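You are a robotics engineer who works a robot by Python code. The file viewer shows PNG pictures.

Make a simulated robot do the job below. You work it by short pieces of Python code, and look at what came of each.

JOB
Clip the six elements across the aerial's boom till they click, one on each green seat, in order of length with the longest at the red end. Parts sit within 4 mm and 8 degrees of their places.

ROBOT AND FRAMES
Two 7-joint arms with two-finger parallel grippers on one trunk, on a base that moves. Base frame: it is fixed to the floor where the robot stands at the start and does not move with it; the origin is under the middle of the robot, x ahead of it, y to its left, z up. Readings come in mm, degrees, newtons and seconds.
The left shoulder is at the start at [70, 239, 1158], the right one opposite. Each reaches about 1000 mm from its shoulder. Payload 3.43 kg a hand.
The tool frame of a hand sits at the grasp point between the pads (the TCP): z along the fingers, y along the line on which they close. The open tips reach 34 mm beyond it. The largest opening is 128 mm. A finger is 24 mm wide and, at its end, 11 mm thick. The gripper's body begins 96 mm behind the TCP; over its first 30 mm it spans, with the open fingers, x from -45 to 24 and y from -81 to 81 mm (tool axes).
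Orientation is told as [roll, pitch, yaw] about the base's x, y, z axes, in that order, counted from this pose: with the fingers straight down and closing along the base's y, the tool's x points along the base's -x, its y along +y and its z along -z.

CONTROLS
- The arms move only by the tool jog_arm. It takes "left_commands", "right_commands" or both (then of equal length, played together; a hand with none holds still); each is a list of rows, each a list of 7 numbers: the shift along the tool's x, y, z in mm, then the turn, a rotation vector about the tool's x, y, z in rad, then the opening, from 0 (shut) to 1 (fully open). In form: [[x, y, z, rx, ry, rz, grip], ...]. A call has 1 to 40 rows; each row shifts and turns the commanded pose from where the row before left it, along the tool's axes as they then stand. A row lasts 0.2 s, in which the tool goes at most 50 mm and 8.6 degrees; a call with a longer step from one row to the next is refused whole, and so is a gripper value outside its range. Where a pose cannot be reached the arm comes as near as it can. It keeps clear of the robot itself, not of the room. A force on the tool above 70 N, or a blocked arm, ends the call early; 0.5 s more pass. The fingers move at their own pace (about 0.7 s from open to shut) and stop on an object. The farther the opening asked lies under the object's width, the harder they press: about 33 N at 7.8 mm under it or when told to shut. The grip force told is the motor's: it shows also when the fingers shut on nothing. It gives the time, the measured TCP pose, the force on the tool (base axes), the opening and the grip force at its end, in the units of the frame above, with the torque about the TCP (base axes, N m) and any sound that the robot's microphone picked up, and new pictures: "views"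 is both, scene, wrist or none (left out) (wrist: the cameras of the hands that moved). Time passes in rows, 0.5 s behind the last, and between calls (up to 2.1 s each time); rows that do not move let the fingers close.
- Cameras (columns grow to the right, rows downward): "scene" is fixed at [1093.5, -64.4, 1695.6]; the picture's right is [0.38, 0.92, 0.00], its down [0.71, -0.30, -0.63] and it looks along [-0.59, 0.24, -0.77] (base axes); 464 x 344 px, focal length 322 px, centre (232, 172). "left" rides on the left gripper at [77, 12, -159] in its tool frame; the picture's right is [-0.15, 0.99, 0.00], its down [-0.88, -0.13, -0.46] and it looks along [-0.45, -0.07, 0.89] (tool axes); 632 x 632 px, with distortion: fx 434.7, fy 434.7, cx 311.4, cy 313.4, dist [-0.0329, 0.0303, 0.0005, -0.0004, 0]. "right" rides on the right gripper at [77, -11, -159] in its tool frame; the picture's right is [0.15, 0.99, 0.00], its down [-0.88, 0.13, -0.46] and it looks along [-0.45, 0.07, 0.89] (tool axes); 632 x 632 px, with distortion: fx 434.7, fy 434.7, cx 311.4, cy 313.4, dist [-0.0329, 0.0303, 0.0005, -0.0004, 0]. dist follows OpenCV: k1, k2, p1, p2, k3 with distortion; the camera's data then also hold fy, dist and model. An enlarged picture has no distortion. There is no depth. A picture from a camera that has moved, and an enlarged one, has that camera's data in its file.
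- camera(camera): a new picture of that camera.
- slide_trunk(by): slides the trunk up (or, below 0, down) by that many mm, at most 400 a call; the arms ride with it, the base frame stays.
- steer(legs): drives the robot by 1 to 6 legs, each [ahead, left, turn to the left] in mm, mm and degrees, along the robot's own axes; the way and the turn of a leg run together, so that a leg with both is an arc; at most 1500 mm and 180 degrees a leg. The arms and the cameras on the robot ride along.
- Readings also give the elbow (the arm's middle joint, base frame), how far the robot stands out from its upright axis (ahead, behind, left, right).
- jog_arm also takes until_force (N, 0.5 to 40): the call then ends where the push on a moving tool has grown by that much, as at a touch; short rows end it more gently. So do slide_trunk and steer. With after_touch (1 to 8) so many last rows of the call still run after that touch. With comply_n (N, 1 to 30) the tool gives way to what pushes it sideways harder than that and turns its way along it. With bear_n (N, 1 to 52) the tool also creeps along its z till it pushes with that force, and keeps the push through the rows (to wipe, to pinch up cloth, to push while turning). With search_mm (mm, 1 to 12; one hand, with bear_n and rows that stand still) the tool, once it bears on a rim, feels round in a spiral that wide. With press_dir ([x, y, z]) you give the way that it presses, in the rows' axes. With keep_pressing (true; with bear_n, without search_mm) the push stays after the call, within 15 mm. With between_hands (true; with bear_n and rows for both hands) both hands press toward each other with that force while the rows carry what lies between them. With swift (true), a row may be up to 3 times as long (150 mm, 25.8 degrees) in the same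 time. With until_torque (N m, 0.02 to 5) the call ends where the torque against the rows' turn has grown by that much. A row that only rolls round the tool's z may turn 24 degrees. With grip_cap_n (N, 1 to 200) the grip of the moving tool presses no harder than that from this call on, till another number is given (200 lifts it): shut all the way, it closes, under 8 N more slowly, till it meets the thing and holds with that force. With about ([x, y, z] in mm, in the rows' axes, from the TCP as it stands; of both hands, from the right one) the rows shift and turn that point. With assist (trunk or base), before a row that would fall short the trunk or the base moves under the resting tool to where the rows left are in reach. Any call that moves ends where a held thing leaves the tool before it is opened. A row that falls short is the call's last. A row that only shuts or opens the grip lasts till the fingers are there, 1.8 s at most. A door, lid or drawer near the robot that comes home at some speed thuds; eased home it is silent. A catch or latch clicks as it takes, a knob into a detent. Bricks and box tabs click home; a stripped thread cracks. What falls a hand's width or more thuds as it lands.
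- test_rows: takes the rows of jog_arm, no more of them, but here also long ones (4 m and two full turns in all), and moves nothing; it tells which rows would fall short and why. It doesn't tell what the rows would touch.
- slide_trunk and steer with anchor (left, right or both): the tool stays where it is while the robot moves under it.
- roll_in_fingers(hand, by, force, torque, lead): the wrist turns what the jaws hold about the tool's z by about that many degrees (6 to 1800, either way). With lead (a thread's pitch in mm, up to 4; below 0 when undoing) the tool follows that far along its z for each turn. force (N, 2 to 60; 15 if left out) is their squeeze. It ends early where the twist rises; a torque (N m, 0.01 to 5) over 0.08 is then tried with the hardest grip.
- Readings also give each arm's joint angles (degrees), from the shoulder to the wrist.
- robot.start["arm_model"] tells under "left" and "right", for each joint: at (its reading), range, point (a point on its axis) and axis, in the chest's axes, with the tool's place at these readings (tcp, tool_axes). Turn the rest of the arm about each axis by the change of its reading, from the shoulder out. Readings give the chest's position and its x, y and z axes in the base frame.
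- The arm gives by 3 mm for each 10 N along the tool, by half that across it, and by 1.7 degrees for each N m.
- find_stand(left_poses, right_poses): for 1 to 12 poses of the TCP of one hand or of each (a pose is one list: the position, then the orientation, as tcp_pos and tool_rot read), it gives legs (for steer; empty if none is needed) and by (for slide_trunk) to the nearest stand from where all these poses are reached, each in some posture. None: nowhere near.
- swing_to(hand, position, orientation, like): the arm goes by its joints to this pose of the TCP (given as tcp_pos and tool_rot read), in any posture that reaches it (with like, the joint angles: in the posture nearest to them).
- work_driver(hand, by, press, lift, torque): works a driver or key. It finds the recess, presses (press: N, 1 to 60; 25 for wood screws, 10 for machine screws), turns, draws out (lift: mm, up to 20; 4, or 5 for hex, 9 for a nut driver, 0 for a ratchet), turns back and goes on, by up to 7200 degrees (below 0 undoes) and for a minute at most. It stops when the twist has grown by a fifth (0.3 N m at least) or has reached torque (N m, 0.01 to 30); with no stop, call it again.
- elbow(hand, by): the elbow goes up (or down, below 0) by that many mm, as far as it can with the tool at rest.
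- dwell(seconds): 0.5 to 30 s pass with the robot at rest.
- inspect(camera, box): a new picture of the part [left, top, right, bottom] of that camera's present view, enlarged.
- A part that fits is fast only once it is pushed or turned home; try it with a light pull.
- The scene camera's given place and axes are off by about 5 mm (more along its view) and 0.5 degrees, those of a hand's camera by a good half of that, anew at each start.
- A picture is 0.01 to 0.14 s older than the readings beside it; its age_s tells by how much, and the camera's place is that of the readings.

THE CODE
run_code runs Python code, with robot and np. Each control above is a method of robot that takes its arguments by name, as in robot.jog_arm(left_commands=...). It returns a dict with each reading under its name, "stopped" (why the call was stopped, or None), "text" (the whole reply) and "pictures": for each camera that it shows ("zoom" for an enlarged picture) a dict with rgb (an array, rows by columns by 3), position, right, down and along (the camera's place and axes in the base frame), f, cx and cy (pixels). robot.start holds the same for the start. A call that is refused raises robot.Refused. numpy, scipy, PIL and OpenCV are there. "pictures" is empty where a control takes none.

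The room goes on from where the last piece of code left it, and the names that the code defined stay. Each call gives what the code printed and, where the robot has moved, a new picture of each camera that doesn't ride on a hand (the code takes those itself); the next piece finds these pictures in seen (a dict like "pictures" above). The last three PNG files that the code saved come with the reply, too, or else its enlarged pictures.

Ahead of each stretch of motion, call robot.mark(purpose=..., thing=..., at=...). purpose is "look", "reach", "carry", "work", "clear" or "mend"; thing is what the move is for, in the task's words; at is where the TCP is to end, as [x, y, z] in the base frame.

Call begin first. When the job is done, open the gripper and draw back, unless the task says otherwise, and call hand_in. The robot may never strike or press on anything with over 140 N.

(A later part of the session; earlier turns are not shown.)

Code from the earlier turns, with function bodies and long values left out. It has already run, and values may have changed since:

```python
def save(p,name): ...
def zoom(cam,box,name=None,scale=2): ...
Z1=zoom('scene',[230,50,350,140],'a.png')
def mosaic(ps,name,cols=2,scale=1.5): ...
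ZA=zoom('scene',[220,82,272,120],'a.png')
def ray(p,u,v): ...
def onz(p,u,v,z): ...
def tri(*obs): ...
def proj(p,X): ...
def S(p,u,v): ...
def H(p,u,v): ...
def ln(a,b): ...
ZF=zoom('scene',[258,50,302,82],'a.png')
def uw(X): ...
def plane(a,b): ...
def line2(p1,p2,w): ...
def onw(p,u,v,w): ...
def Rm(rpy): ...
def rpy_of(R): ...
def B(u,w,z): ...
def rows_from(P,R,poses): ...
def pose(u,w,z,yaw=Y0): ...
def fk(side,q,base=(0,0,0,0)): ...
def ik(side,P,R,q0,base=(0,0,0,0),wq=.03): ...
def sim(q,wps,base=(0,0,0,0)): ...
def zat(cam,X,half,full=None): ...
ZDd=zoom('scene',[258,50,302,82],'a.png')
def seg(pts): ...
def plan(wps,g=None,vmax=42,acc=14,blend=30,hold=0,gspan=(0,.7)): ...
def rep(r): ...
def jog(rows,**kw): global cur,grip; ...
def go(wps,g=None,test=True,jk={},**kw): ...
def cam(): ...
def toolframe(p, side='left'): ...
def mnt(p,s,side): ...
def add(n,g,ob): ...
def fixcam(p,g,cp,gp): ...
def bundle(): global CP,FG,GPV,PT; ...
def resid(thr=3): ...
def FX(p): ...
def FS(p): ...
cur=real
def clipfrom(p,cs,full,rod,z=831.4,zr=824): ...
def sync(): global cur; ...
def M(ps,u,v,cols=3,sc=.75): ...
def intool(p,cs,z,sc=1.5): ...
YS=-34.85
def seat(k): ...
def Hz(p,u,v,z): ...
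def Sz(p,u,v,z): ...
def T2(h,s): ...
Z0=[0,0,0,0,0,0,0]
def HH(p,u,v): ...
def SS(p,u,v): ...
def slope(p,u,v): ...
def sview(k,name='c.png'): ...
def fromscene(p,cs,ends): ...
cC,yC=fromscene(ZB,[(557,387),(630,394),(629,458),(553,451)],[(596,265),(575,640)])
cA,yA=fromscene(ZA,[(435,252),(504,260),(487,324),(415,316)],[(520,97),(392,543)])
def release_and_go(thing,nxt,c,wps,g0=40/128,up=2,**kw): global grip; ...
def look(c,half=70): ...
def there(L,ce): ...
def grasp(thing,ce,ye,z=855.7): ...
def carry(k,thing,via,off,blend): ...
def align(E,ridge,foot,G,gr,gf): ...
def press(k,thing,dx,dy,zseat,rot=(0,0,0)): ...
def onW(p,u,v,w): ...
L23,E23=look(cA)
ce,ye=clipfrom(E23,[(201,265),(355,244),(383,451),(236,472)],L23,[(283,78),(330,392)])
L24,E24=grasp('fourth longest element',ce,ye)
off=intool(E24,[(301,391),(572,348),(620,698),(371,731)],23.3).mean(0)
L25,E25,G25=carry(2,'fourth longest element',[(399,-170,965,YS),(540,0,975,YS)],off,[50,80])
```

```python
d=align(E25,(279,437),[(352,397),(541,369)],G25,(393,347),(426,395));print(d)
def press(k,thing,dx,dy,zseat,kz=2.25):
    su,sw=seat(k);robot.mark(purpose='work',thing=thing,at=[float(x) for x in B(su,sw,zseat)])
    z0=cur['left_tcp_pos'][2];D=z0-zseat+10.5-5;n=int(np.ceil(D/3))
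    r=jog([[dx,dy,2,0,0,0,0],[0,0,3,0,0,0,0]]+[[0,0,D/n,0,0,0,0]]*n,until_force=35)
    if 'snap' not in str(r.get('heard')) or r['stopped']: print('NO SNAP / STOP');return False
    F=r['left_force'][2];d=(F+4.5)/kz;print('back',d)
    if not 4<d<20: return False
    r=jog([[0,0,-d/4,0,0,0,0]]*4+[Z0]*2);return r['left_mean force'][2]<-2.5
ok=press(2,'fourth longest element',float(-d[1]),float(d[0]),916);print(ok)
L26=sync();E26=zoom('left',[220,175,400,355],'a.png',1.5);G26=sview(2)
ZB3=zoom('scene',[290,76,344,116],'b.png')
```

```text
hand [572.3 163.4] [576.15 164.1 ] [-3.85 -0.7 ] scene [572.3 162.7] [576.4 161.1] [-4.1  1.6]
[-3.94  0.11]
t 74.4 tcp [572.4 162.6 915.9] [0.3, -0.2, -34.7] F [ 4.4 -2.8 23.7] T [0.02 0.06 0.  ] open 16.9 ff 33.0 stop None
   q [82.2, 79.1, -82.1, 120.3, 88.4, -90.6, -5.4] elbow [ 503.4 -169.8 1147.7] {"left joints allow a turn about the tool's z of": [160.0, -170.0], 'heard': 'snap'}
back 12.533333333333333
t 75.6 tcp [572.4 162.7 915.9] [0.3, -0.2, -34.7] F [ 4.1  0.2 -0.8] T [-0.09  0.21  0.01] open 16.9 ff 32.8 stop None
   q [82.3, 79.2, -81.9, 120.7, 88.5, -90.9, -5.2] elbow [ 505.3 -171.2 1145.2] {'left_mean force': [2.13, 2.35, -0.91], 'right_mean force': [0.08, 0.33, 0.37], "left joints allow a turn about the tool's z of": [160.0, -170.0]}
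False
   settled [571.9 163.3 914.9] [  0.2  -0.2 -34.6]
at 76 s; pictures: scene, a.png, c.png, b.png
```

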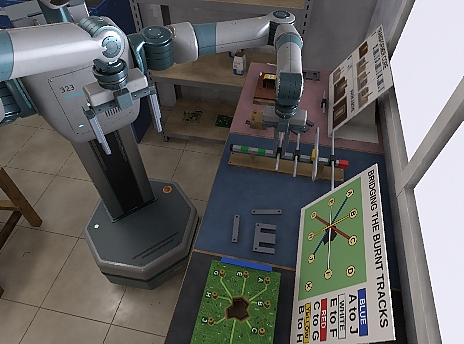

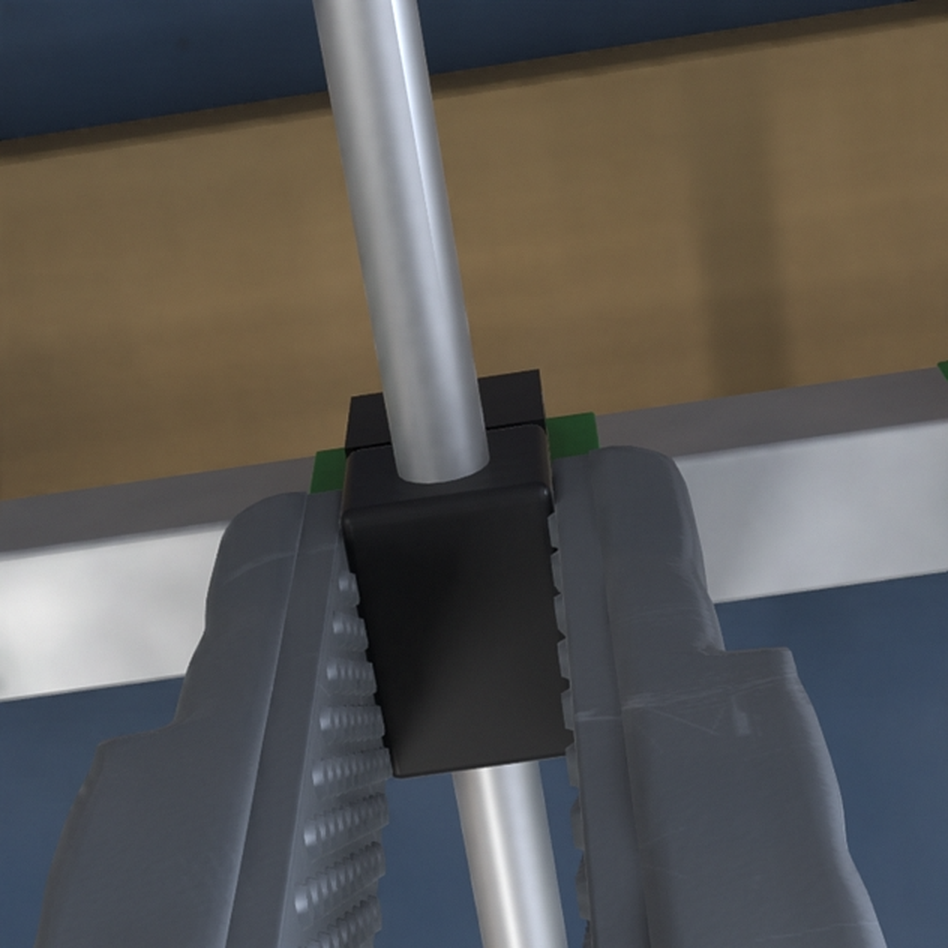

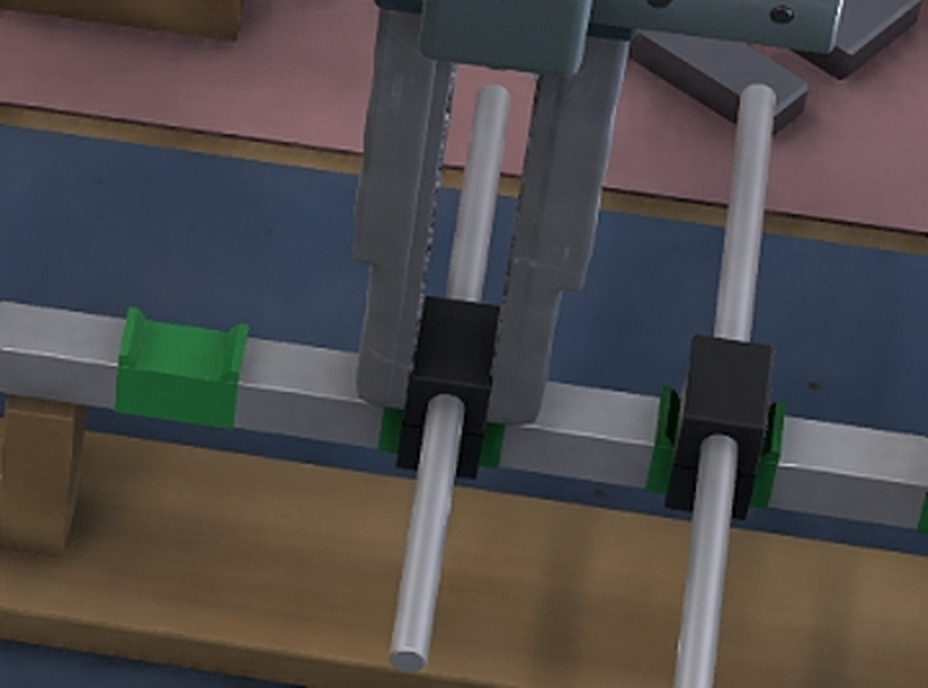

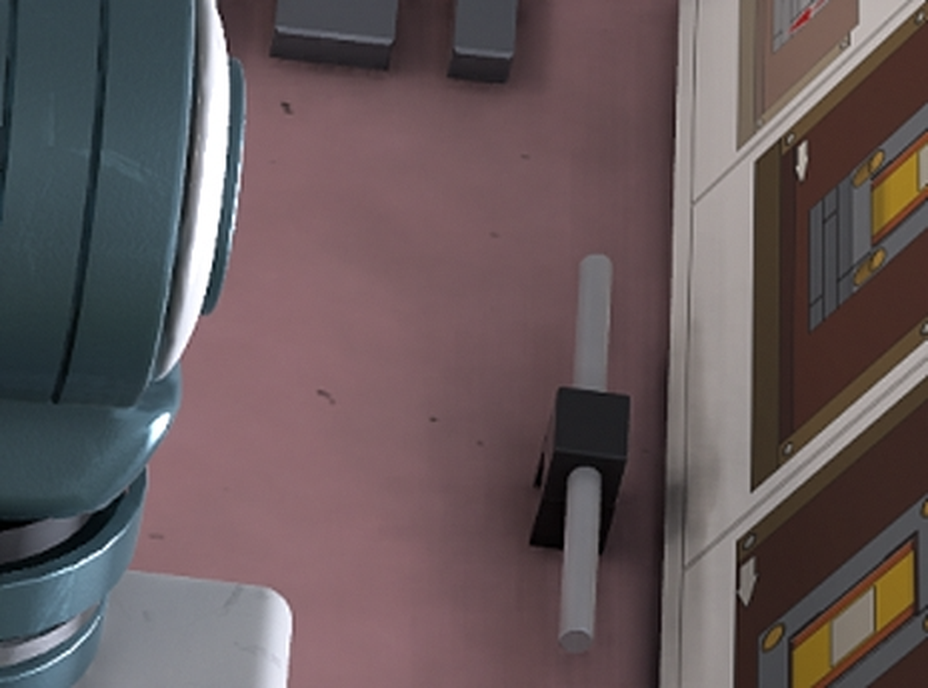

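```python
r=jog([[0,0,-1.8,0,0,0,0]]+[Z0]*2)
assert r['left_mean force'][2]<-2.5 and 'heard' not in r
sync()
release_and_go('fourth longest element','fifth longest element',cC,[(572,158,968,YS),(620,-30,965,YS),(cC[0]-1,cC[1],945,yC),(cC[0]-1,cC[1],890,yC)],g0=30/128,up=2,blend=[35,80,40])
L27,E27=look(cC)
```

```text
t 76.3 tcp [572.5 162.6 915.9] [0.2, -0.2, -34.7] F [ 3.7  1.2 -8.9] T [-0.11  0.22  0.01] open 16.9 ff 33.1 stop None
   q [82.3, 79.2, -81.8, 120.8, 88.6, -91.0, -5.1] elbow [ 505.3 -171.2 1145.2] {'left_mean force': [3.23, 2.05, -8.12], 'right_mean force': [-0.06, -0.11, -0.05], "left joints allow a turn about the tool's z of": [160.0, -170.0]}
   settled [571.9 163.3 914.9] [  0.1  -0.2 -34.6]
t 77.4 tcp [569.  164.7 917.1] [-0.3, 0.0, -34.6] F [-0.1  0.3 -0.1] T [ 0.04 -0.01  0.01] open 30.0 ff 0.0 stop None
   q [82.4, 78.8, -81.7, 120.4, 89.2, -91.6, -5.1] elbow [ 503.7 -168.7 1148. ] {"left joints allow a turn about the tool's z of": [160.0, -170.0]}
t 81.2 tcp [ 726.7 -218.8  895.1] [-0.2, 0.5, -35.2] F [ 0.5  1.  -0.4] T [ 0.01 -0.02  0.01] open 30.0 ff 0.1 stop None
   q [82.0, 100.9, -88.5, 75.9, 92.5, -84.4, -72.2] elbow [ 396.8 -290.9 1162.3] {"left joints allow a turn about the tool's z of": [100.0, -240.0]}
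   settled [ 727.3 -218.2  893.7] [ -0.2   0.5 -35.2]
at 81 s; pictures: scene, l.png, a.png
```

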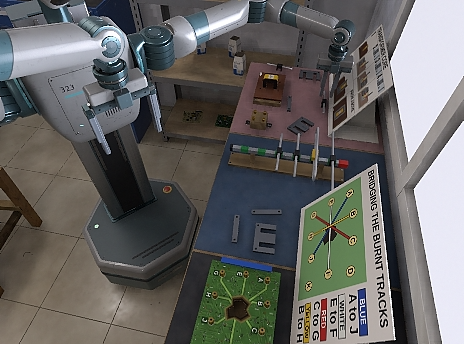

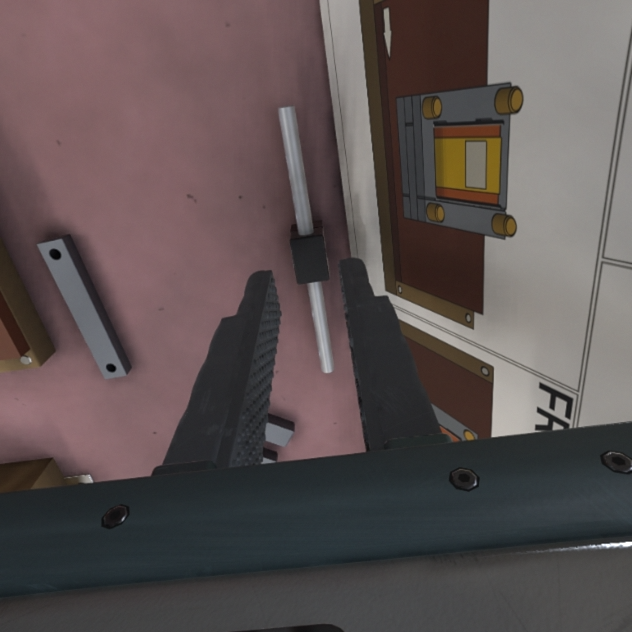

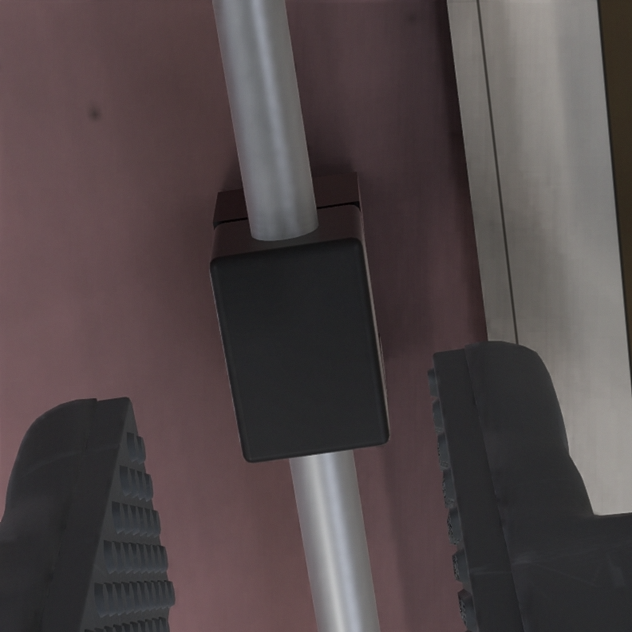

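```python
ce,ye=clipfrom(E27,[(210,259),(361,236),(389,442),(245,463)],L27,[(287,107),(327,372)])
print(uw(onz(FX(E27),478,260,806)))
L28,E28=grasp('fifth longest element',ce-[.5,0,0],ye,855.3)
```

```text
centre [ 728.1 -221.1  831.4] sides [17.52 25.54 17.53 25.56] yaw -35.7 len 150.7
[ 750.9 -221.1  806. ]
t 82.6 tcp [ 726.5 -221.5  855.9] [-0.1, 0.0, -35.7] F [-0.2  0.5  1. ] T [ 0.   -0.01  0.01] open 30.0 ff 0.0 stop None
   q [79.8, 100.3, -93.2, 74.5, 95.3, -77.8, -74.0] elbow [ 396.8 -289.1 1165.1] {"left joints allow a turn about the tool's z of": [90.0, -240.0]}
   settled [ 726.6 -222.7  856.3] [ -0.1  -0.  -35.6]
patch [38.87 38.94 40.29] 2.036105126235847
t 83.2 tcp [ 726.2 -221.2  857.2] [-0.2, 0.0, -35.7] F [0.6 0.2 0.1] T [-0.01 -0.    0.01] open 16.8 ff 33.3 stop None
   q [79.8, 100.3, -93.1, 74.7, 95.3, -77.9, -73.9] elbow [ 396.8 -289.1 1165.1] {'left_mean force': [-0.04, -0.09, 0.05], 'right_mean force': [0.21, -0.35, 0.3], "left joints allow a turn about the tool's z of": [90.0, -240.0]}
   settled [ 726.  -222.3  856.5] [ -0.2  -0.  -35.6]
at 83 s; pictures: scene, a.png
```

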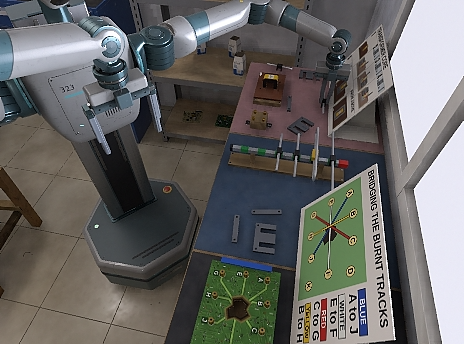

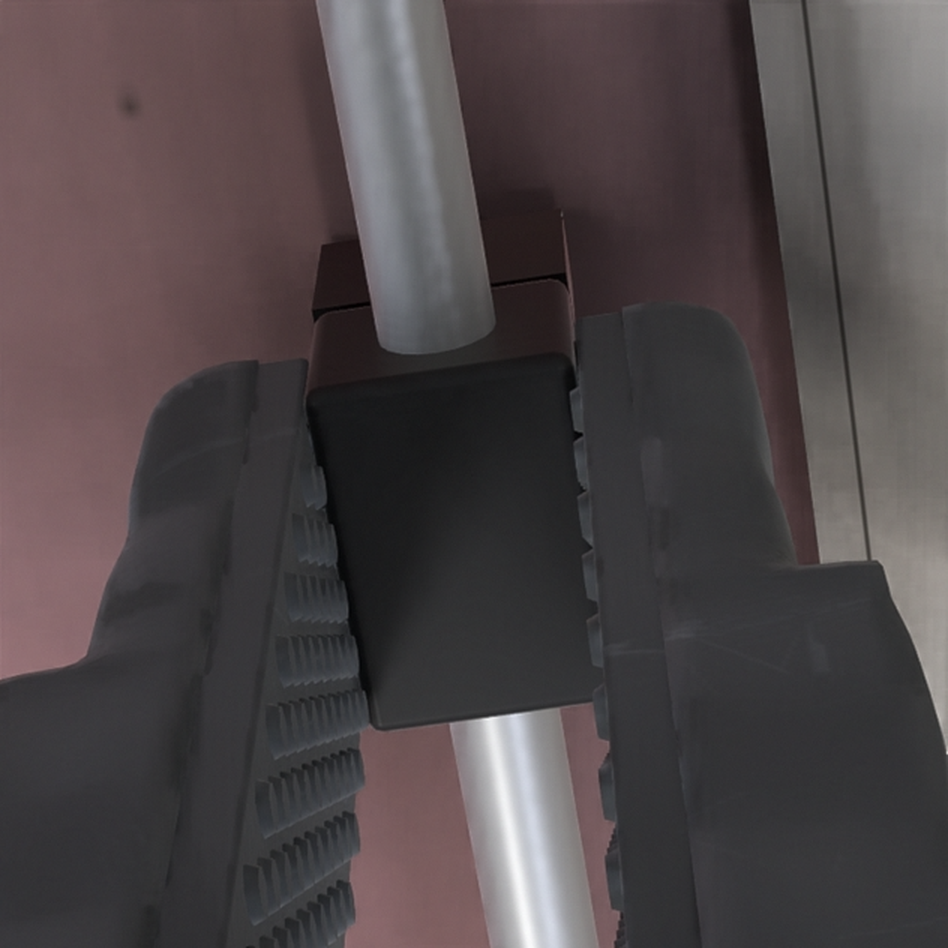

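```python
off=intool(E28,[(305,393),(573,351),(620,700),(373,733)],25.2).mean(0);print(off)
L29,E29,G29=carry(1,'fifth longest element',[(718,-219,945,-35.5),(520,0,975,YS)],off,[55,80])
```

```text
[-1.63  0.06 25.2 ]
t 87.0 tcp [508.8 160.3 941.5] [0.1, -0.2, -35.2] F [ 1.3  0.2 -0.2] T [-0.03 -0.01  0.01] open 16.7 ff 32.8 stop None
   q [84.2, 80.5, -79.7, 131.6, 91.9, -93.8, 3.9] elbow [ 499.8 -177.4 1156.7] {"left joints allow a turn about the tool's z of": [170.0, -160.0]}
   settled [509.1 159.7 940.3] [  0.1  -0.2 -35.2]
at 87 s; pictures: scene, l.png, a.png, c.png
```

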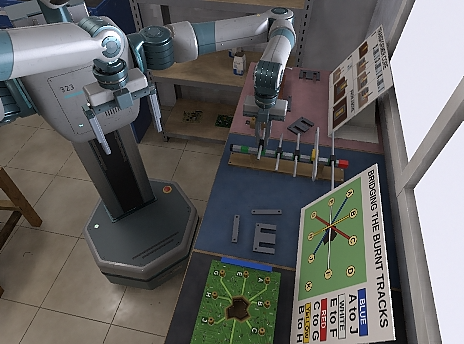

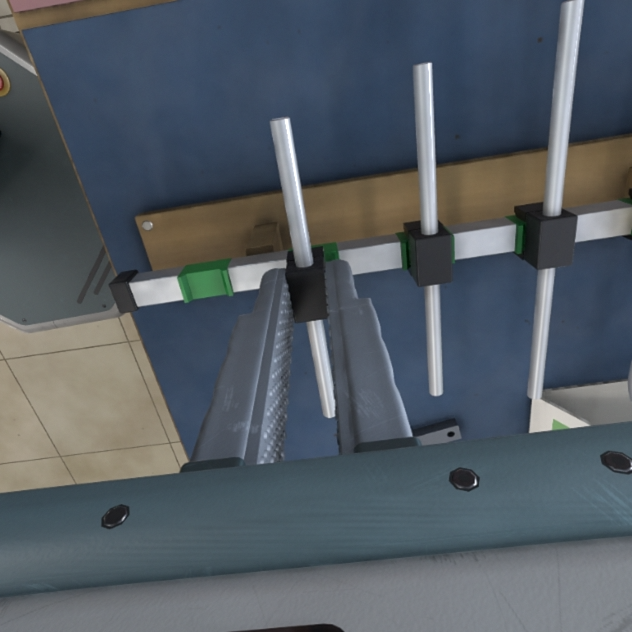

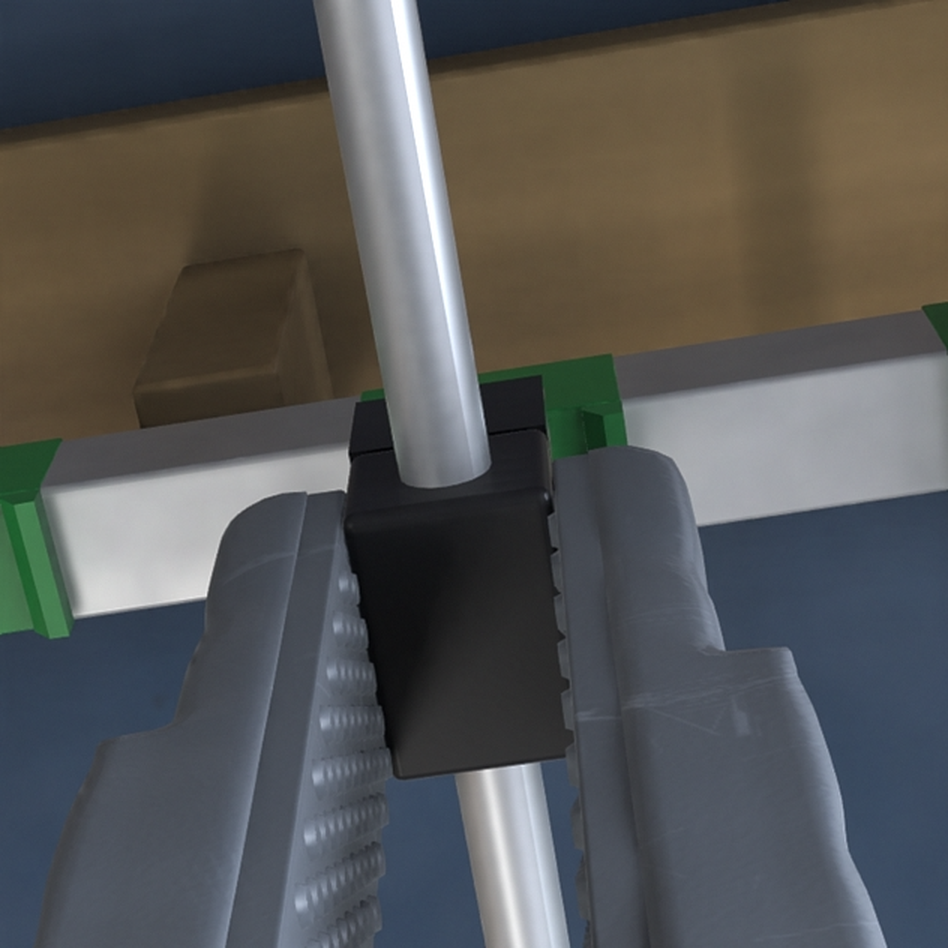

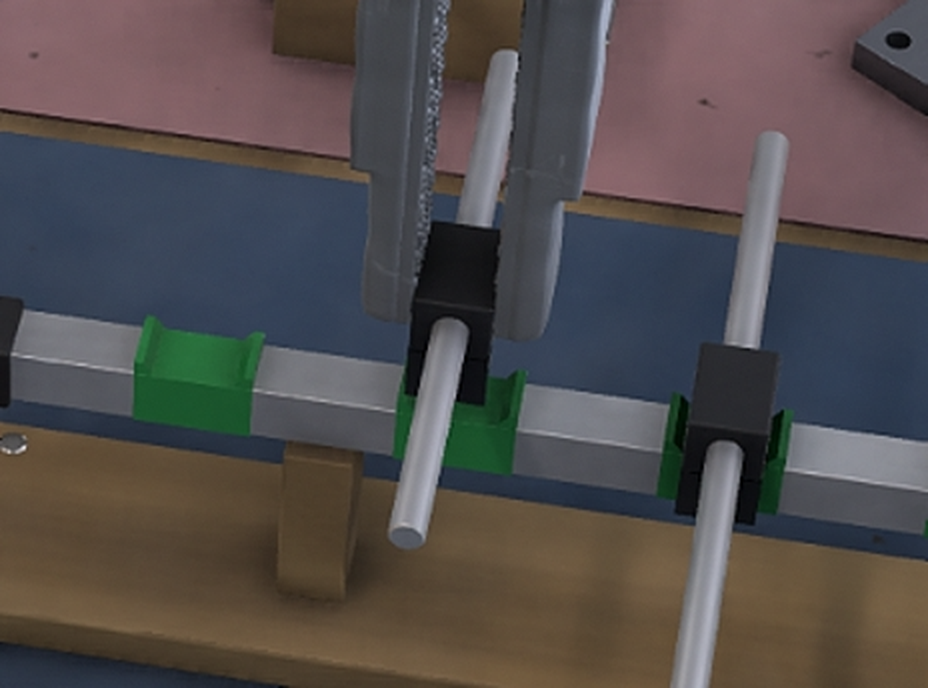

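```python
d=align(E29,(622,413),[(356,404),(542,375)],G29,(528,371),(405,397))-[27.6,0];print(d)
assert np.abs(d).max()<5
ok=press(1,'fifth longest element',float(-d[1]),float(d[0]),918,kz=2.1);print(ok)
L30=sync();E30=zoom('left',[220,175,400,355],'a.png',1.5);G30=sview(1)
ZD3=zoom('scene',[258,50,302,82],'b.png')
```

```text
hand [539.2 163.2] [509.3 161.6] [29.9  1.6] scene [539.8 162.1] [509.6 161.2] [30.2  0.9]
[2.4  1.36]
t 89.7 tcp [512.3 161.5 917.2] [0.3, -0.2, -35.3] F [-1.1 -2.8 22.4] T [ 0.08 -0.11  0.03] open 16.7 ff 32.8 stop None
   q [81.1, 80.2, -81.0, 130.7, 88.6, -91.0, 3.3] elbow [ 496.3 -174.  1148.9] {"left joints allow a turn about the tool's z of": [170.0, -160.0], 'heard': 'snap'}
back 12.809523809523808
t 90.9 tcp [512.5 161.5 917.2] [0.2, -0.1, -35.1] F [-4.1  0.6 -7.5] T [-0.05  0.06  0.07] open 16.7 ff 32.9 stop None
   q [81.2, 80.2, -80.7, 131.0, 89.0, -91.2, 3.5] elbow [ 497.6 -176.7 1148. ] {'left_mean force': [-2.36, -3.77, -6.49], 'right_mean force': [0.17, -0.28, -0.51], "left joints allow a turn about the tool's z of": [170.0, -160.0]}
True
   settled [511.3 161.2 918.7] [ -0.   -0.1 -35.1]
at 91 s; pictures: scene, a.png, c.png, b.png
```

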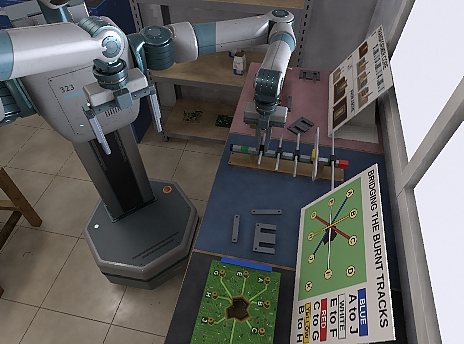

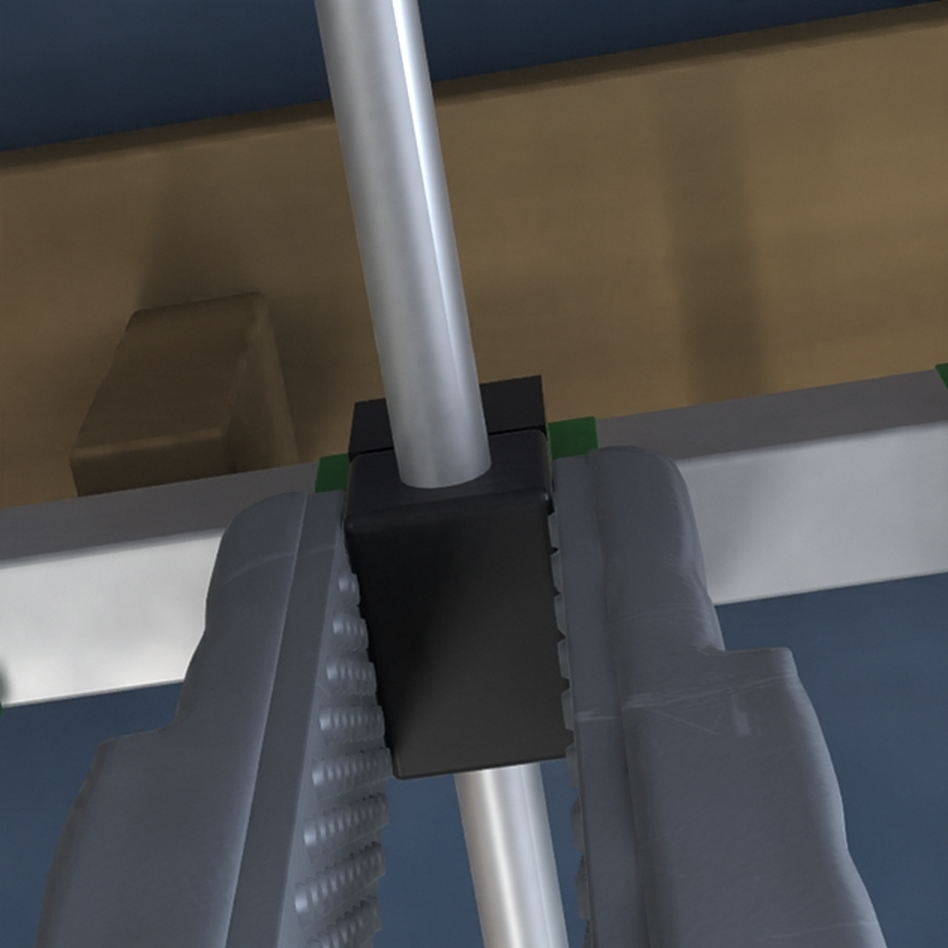

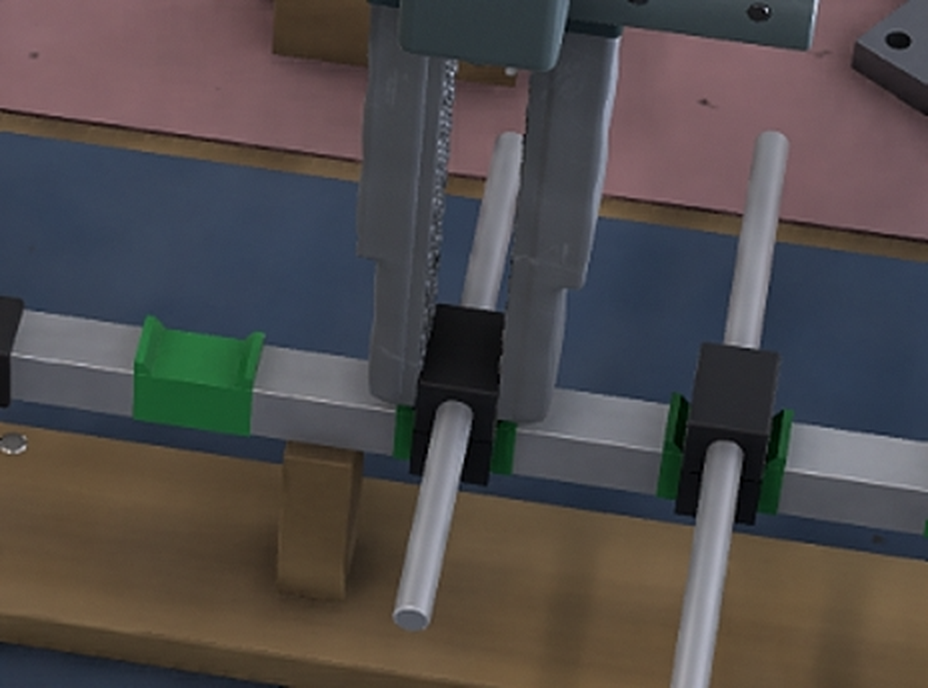

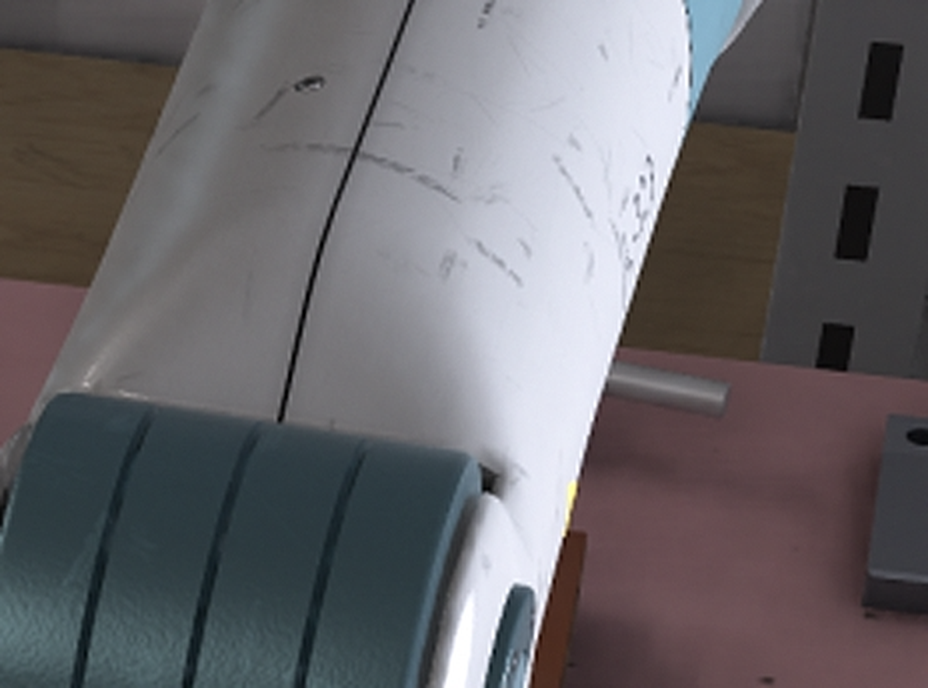

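```python
a=onz(*SS(ZF,194,293),824);b=onz(*SS(ZF,728,399),824);cD=uw((a+b)/2);yD=np.degrees(np.arctan2(*(b-a)[[1,0]]));print(cD,yD,np.linalg.norm(a-b))
print('feet',Sz(ZDd,384,441,802),Sz(ZDd,493,464,802))
print('board far',Sz(ZF,47,470,828),Sz(ZF,586,533,828))
GS=zoom('scene',[140,70,260,165],'c.png')
```

```text
[ 513.2 -453.6  824. ] 46.59430958728414 125.16627719236197
feet [ 499.3 -446.5  802. ] [ 524.8 -442.2  802. ]
board far [ 429.3 -380.5  828. ] [ 548.9 -379.8  828. ]
at 91 s; pictures: c.png
```

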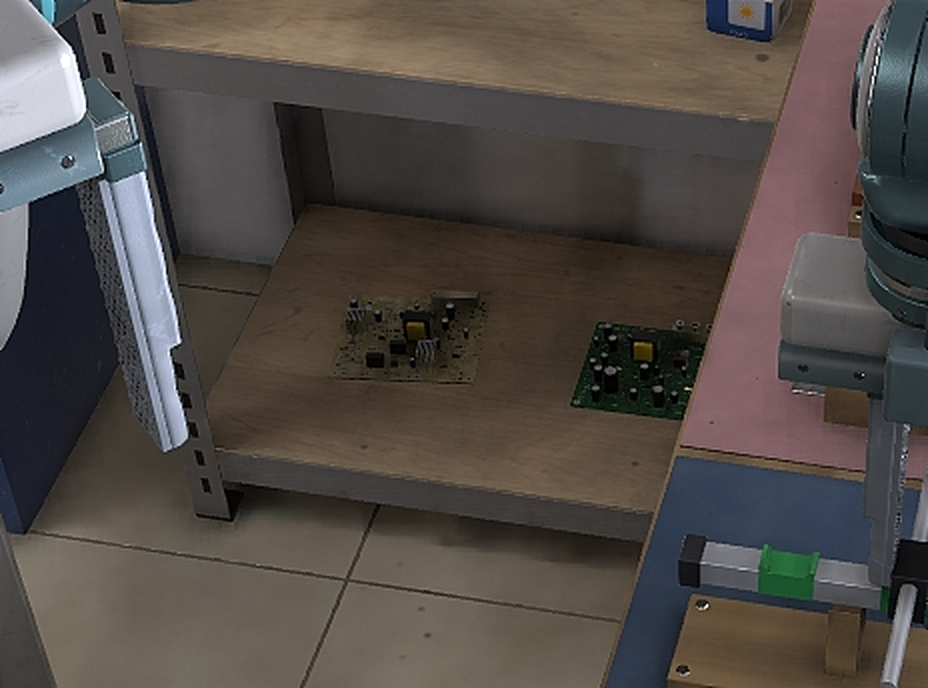

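```python
sf=Sz(GS,232,521,0);print('shelf foot',sf)
assert sf[1]<-570
cD=np.array([513.3,-453.4,831.4])
release_and_go('fifth longest element','shortest element',cD,[(512,158,975,YS),(535,-150,990,8),(cD[0],cD[1],975,yD),(cD[0],cD[1],890,yD)],g0=34/128,up=2.5,blend=[40,80,45])
L31,E31=look(cD)
```

```text
shelf foot [-241.3 -614.3    0. ]
t 91.6 tcp [513.1 161.6 917.2] [0.0, -0.3, -35.2] F [-0.1 -0.1 -0.7] T [ 0.05  0.02 -0.02] open 33.6 ff 0.1 stop None
   q [81.2, 80.2, -80.6, 130.7, 89.1, -91.3, 3.2] elbow [ 499.5 -178.2 1149.3] {"left joints allow a turn about the tool's z of": [170.0, -160.0]}
t 96.3 tcp [ 513.5 -452.8  891.2] [-0.2, 0.0, 46.7] F [ 0.3 -0.3 -0.5] T [-0.01  0.02 -0.02] open 33.6 ff 0.0 stop None
   q [91.1, 131.5, -94.7, 80.2, 90.0, -85.9, -16.5] elbow [ 182.3 -370.8 1152.1] {"left joints allow a turn about the tool's z of": [150.0, -190.0]}
   settled [ 514.5 -453.3  889.9] [-0.2  0.1 46.8]
at 96 s; pictures: scene, l.png, a.png
```

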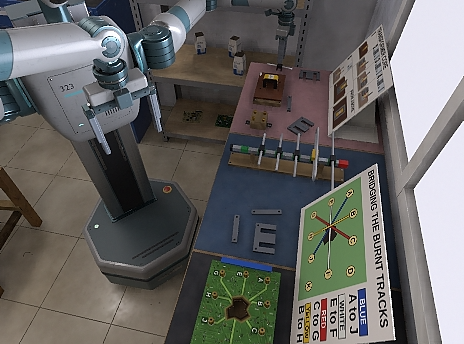

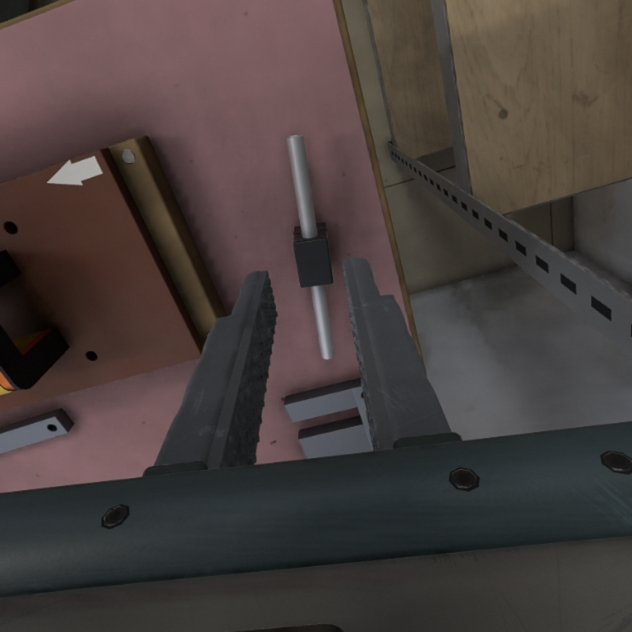

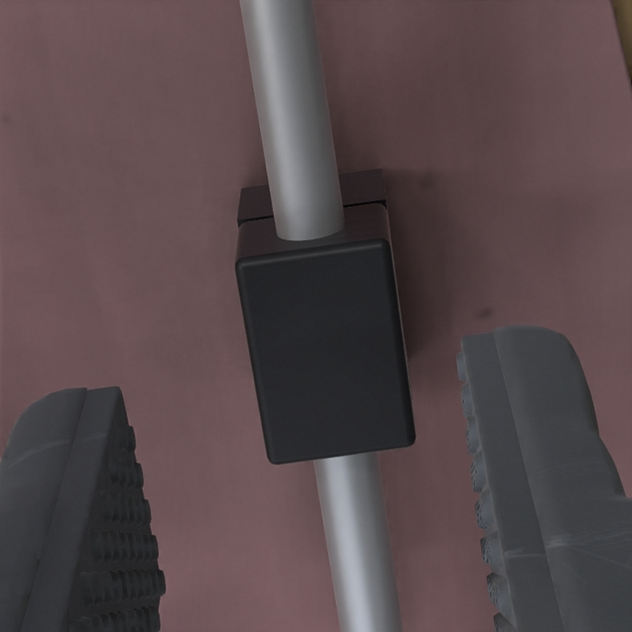

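```python
ce,ye=clipfrom(E31,[(235,259),(388,237),(416,444),(269,465)],L31,[(295,136),(327,358)])
L32,E32=grasp('shortest element',ce,ye,855.5)
```

```text
centre [ 513.1 -456.1  831.4] sides [17.47 25.49 17.65 25.61] yaw 46.1 len 125.5
t 97.7 tcp [ 513.8 -456.6  855. ] [0.0, -0.3, 45.8] F [ 0.4  0.1 -0.6] T [-0.03 -0.01  0.01] open 33.6 ff 0.0 stop None
   q [95.2, 131.6, -99.3, 79.1, 87.6, -83.6, -18.2] elbow [ 182.5 -372.8 1130.7] {"left joints allow a turn about the tool's z of": [150.0, -190.0]}
   settled [ 513.4 -456.6  855.5] [ 0.  -0.2 45.8]
patch [39.99 40.91 44.18] 2.8013822155048875
t 98.2 tcp [ 514.  -456.5  854.7] [0.0, -0.2, 45.8] F [-0.4  0.3 -0.4] T [-0.01  0.02  0.01] open 16.8 ff 32.7 stop None
   q [95.2, 131.5, -99.4, 79.0, 87.6, -83.7, -18.2] elbow [ 181.8 -373.4 1128.3] {'left_mean force': [-0.07, -0.24, 0.03], 'right_mean force': [0.09, -0.14, 0.07], "left joints allow a turn about the tool's z of": [150.0, -190.0]}
   settled [ 513.6 -456.6  855.1] [-0.  -0.1 45.8]
at 98 s; pictures: scene, a.png
```

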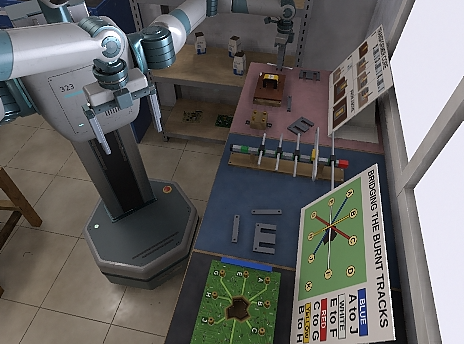

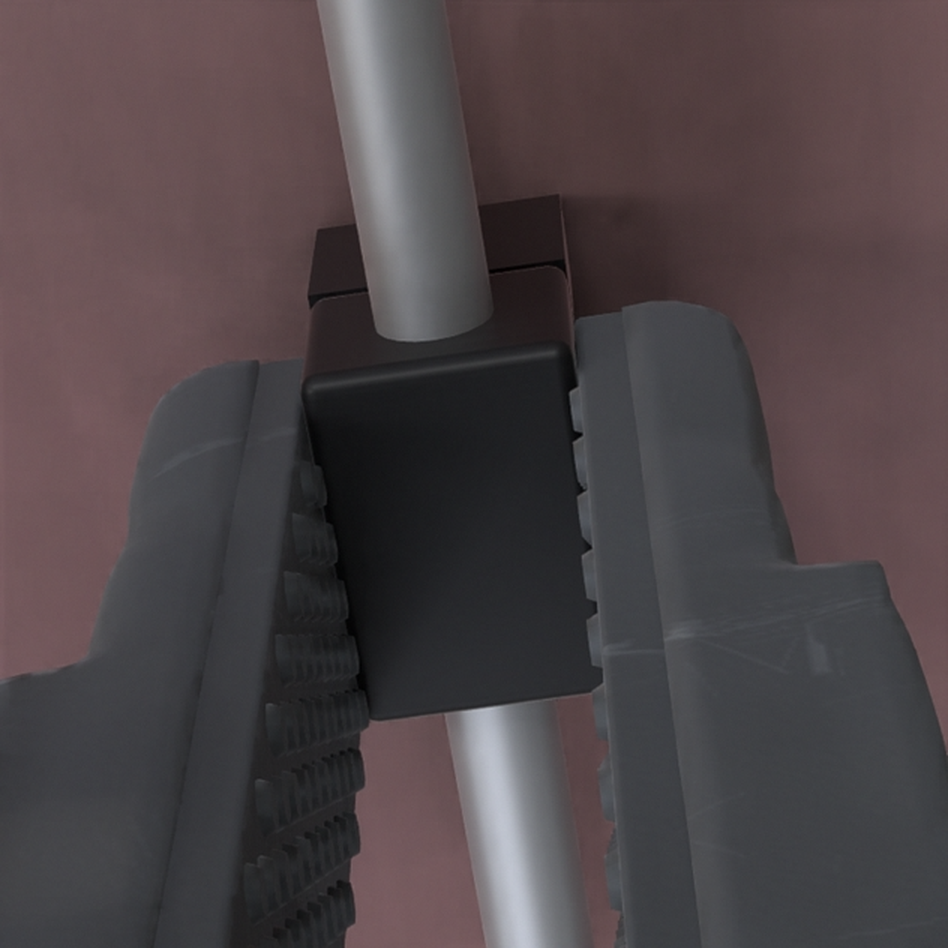

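```python
b=Sz(ZA,762,103,828);top=onW(Z1,262,222,b[1]);print(b,top);assert top[2]<905
off=intool(E32,[(301,382),(571,340),(618,690),(370,722)],23.7).mean(0);print(off)
L33,E33,G33=carry(0,'shortest element',[(513,-455,985,45),(505,-30,985,-24)],off,[50,80])
```

```text
[ 457.6 -263.9  828. ] [ 458.2 -263.9  872.1]
[-0.15  0.1  23.7 ]
t 103.0 tcp [450.4 163.1 940.1] [0.3, 0.1, -34.9] F [ 0.2 -0.4  0.2] T [0.01 0.03 0.  ] open 16.8 ff 32.5 stop None
   q [77.6, 78.6, -72.1, 140.9, 92.5, -95.7, 15.2] elbow [ 504.6 -170.6 1145.5] {"left joints allow a turn about the tool's z of": [180.0, -150.0]}
   settled [451.6 163.2 938.8] [  0.2   0.  -34.9]
at 103 s; pictures: scene, l.png, a.png, c.png
```

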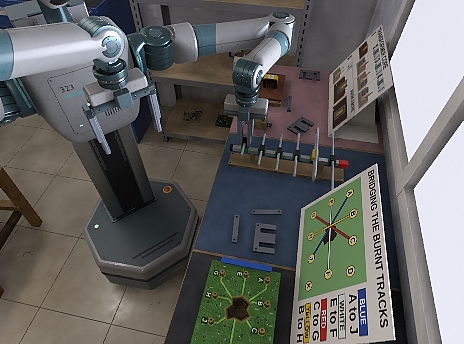

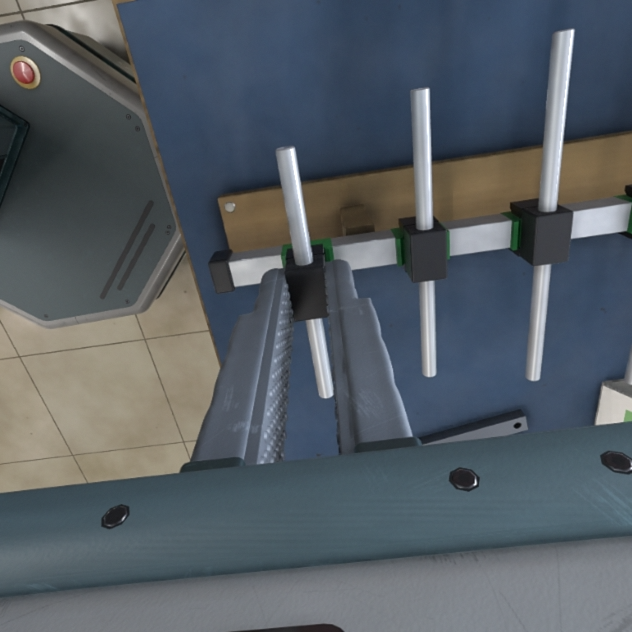

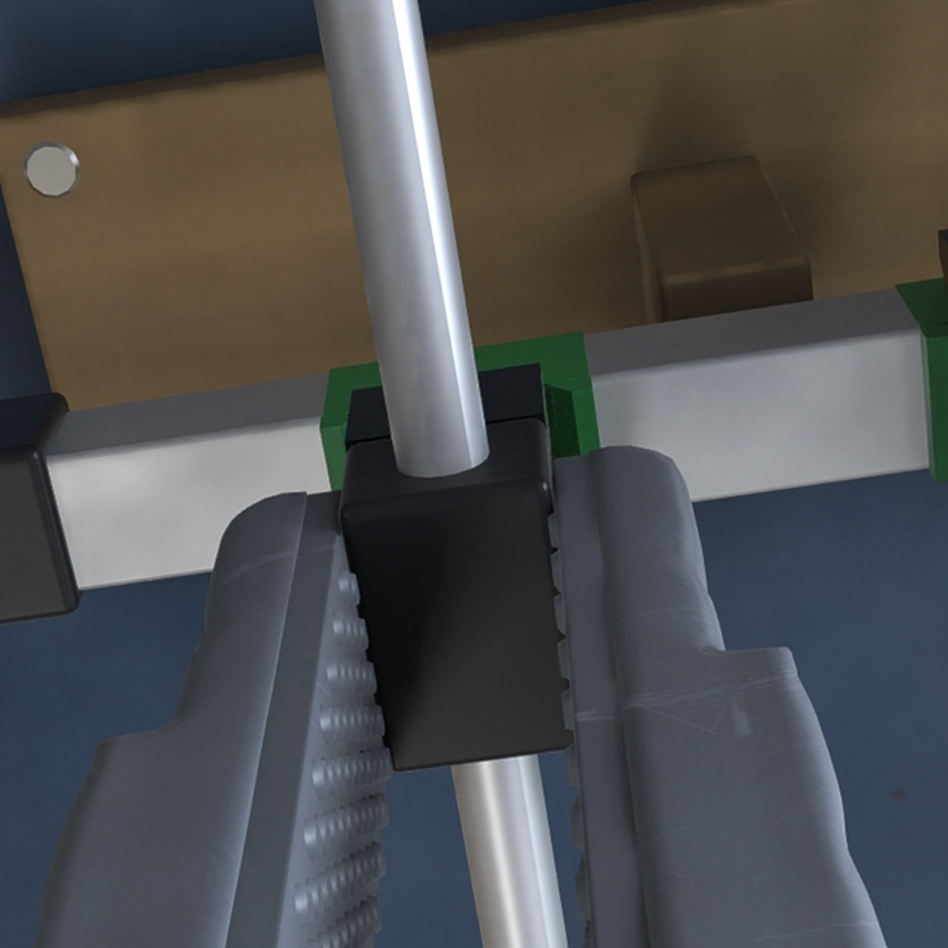

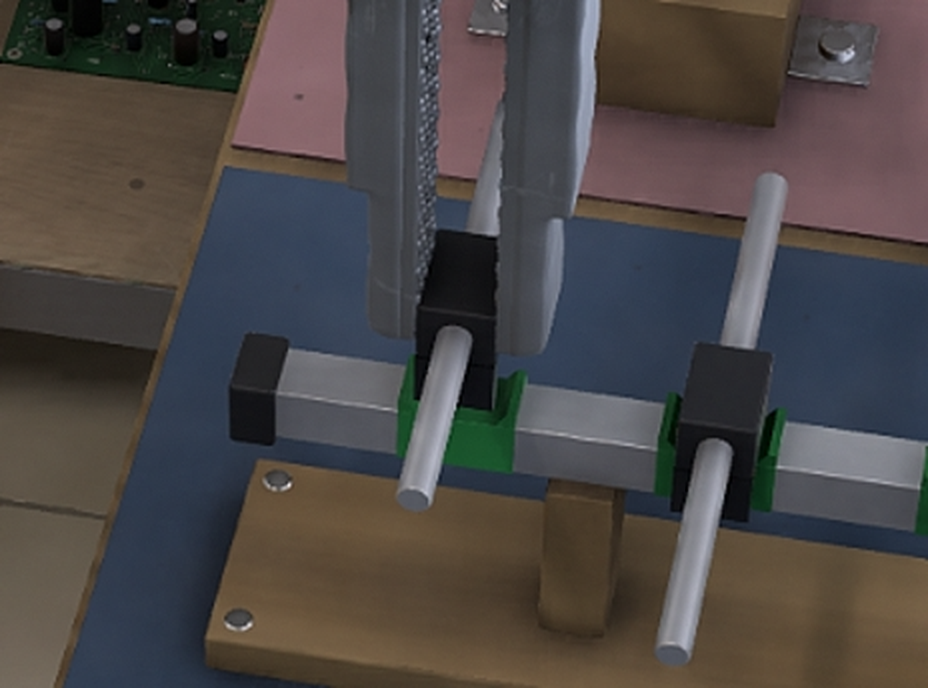

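```python
d=align(E33,(592,388),[(352,391),(540,364)],G33,(528,371),(414,401))-[27.4,0];print(d)
assert np.abs(d).max()<4
ok=press(0,'shortest element',float(-d[1]),float(d[0]),915.6,kz=2.15);print(ok)
L34=sync();E34=zoom('left',[220,175,400,355],'a.png',1.5);G34=sview(0)
```

```text
hand [479.3 162.8] [451.8 163.6] [27.5 -0.8] scene [479.9 162. ] [451.9 160.7] [28.   1.3]
[ 0.28 -0.07]
t 105.7 tcp [452.1 163.1 916. ] [0.3, 0.0, -34.9] F [-2.3 -2.7 27.8] T [ 0.08 -0.15 -0.01] open 16.9 ff 32.4 stop None
   q [78.8, 79.1, -78.3, 140.5, 88.8, -92.0, 14.3] elbow [ 503.5 -169.3 1140.8] {"left joints allow a turn about the tool's z of": [180.0, -150.0], 'heard': 'snap'}
back 15.023255813953488
t 107.3 tcp [451.7 163.4 920.1] [0.3, 0.1, -34.9] F [ 0.6  0.5 -0.2] T [ 0.    0.02 -0.02] open 16.8 ff 32.7 stop None
   q [79.4, 79.0, -77.6, 140.9, 89.8, -93.0, 14.9] elbow [ 502.9 -171.4 1142.4] {'left_mean force': [0.02, -0.02, -0.25], 'right_mean force': [0.11, -0.1, -0.09], "left joints allow a turn about the tool's z of": [180.0, -150.0], 'heard': 'pop'}
False
   settled [452.7 162.3 920.1] [  0.2   0.1 -34.9]
at 107 s; pictures: scene, a.png, c.png
```

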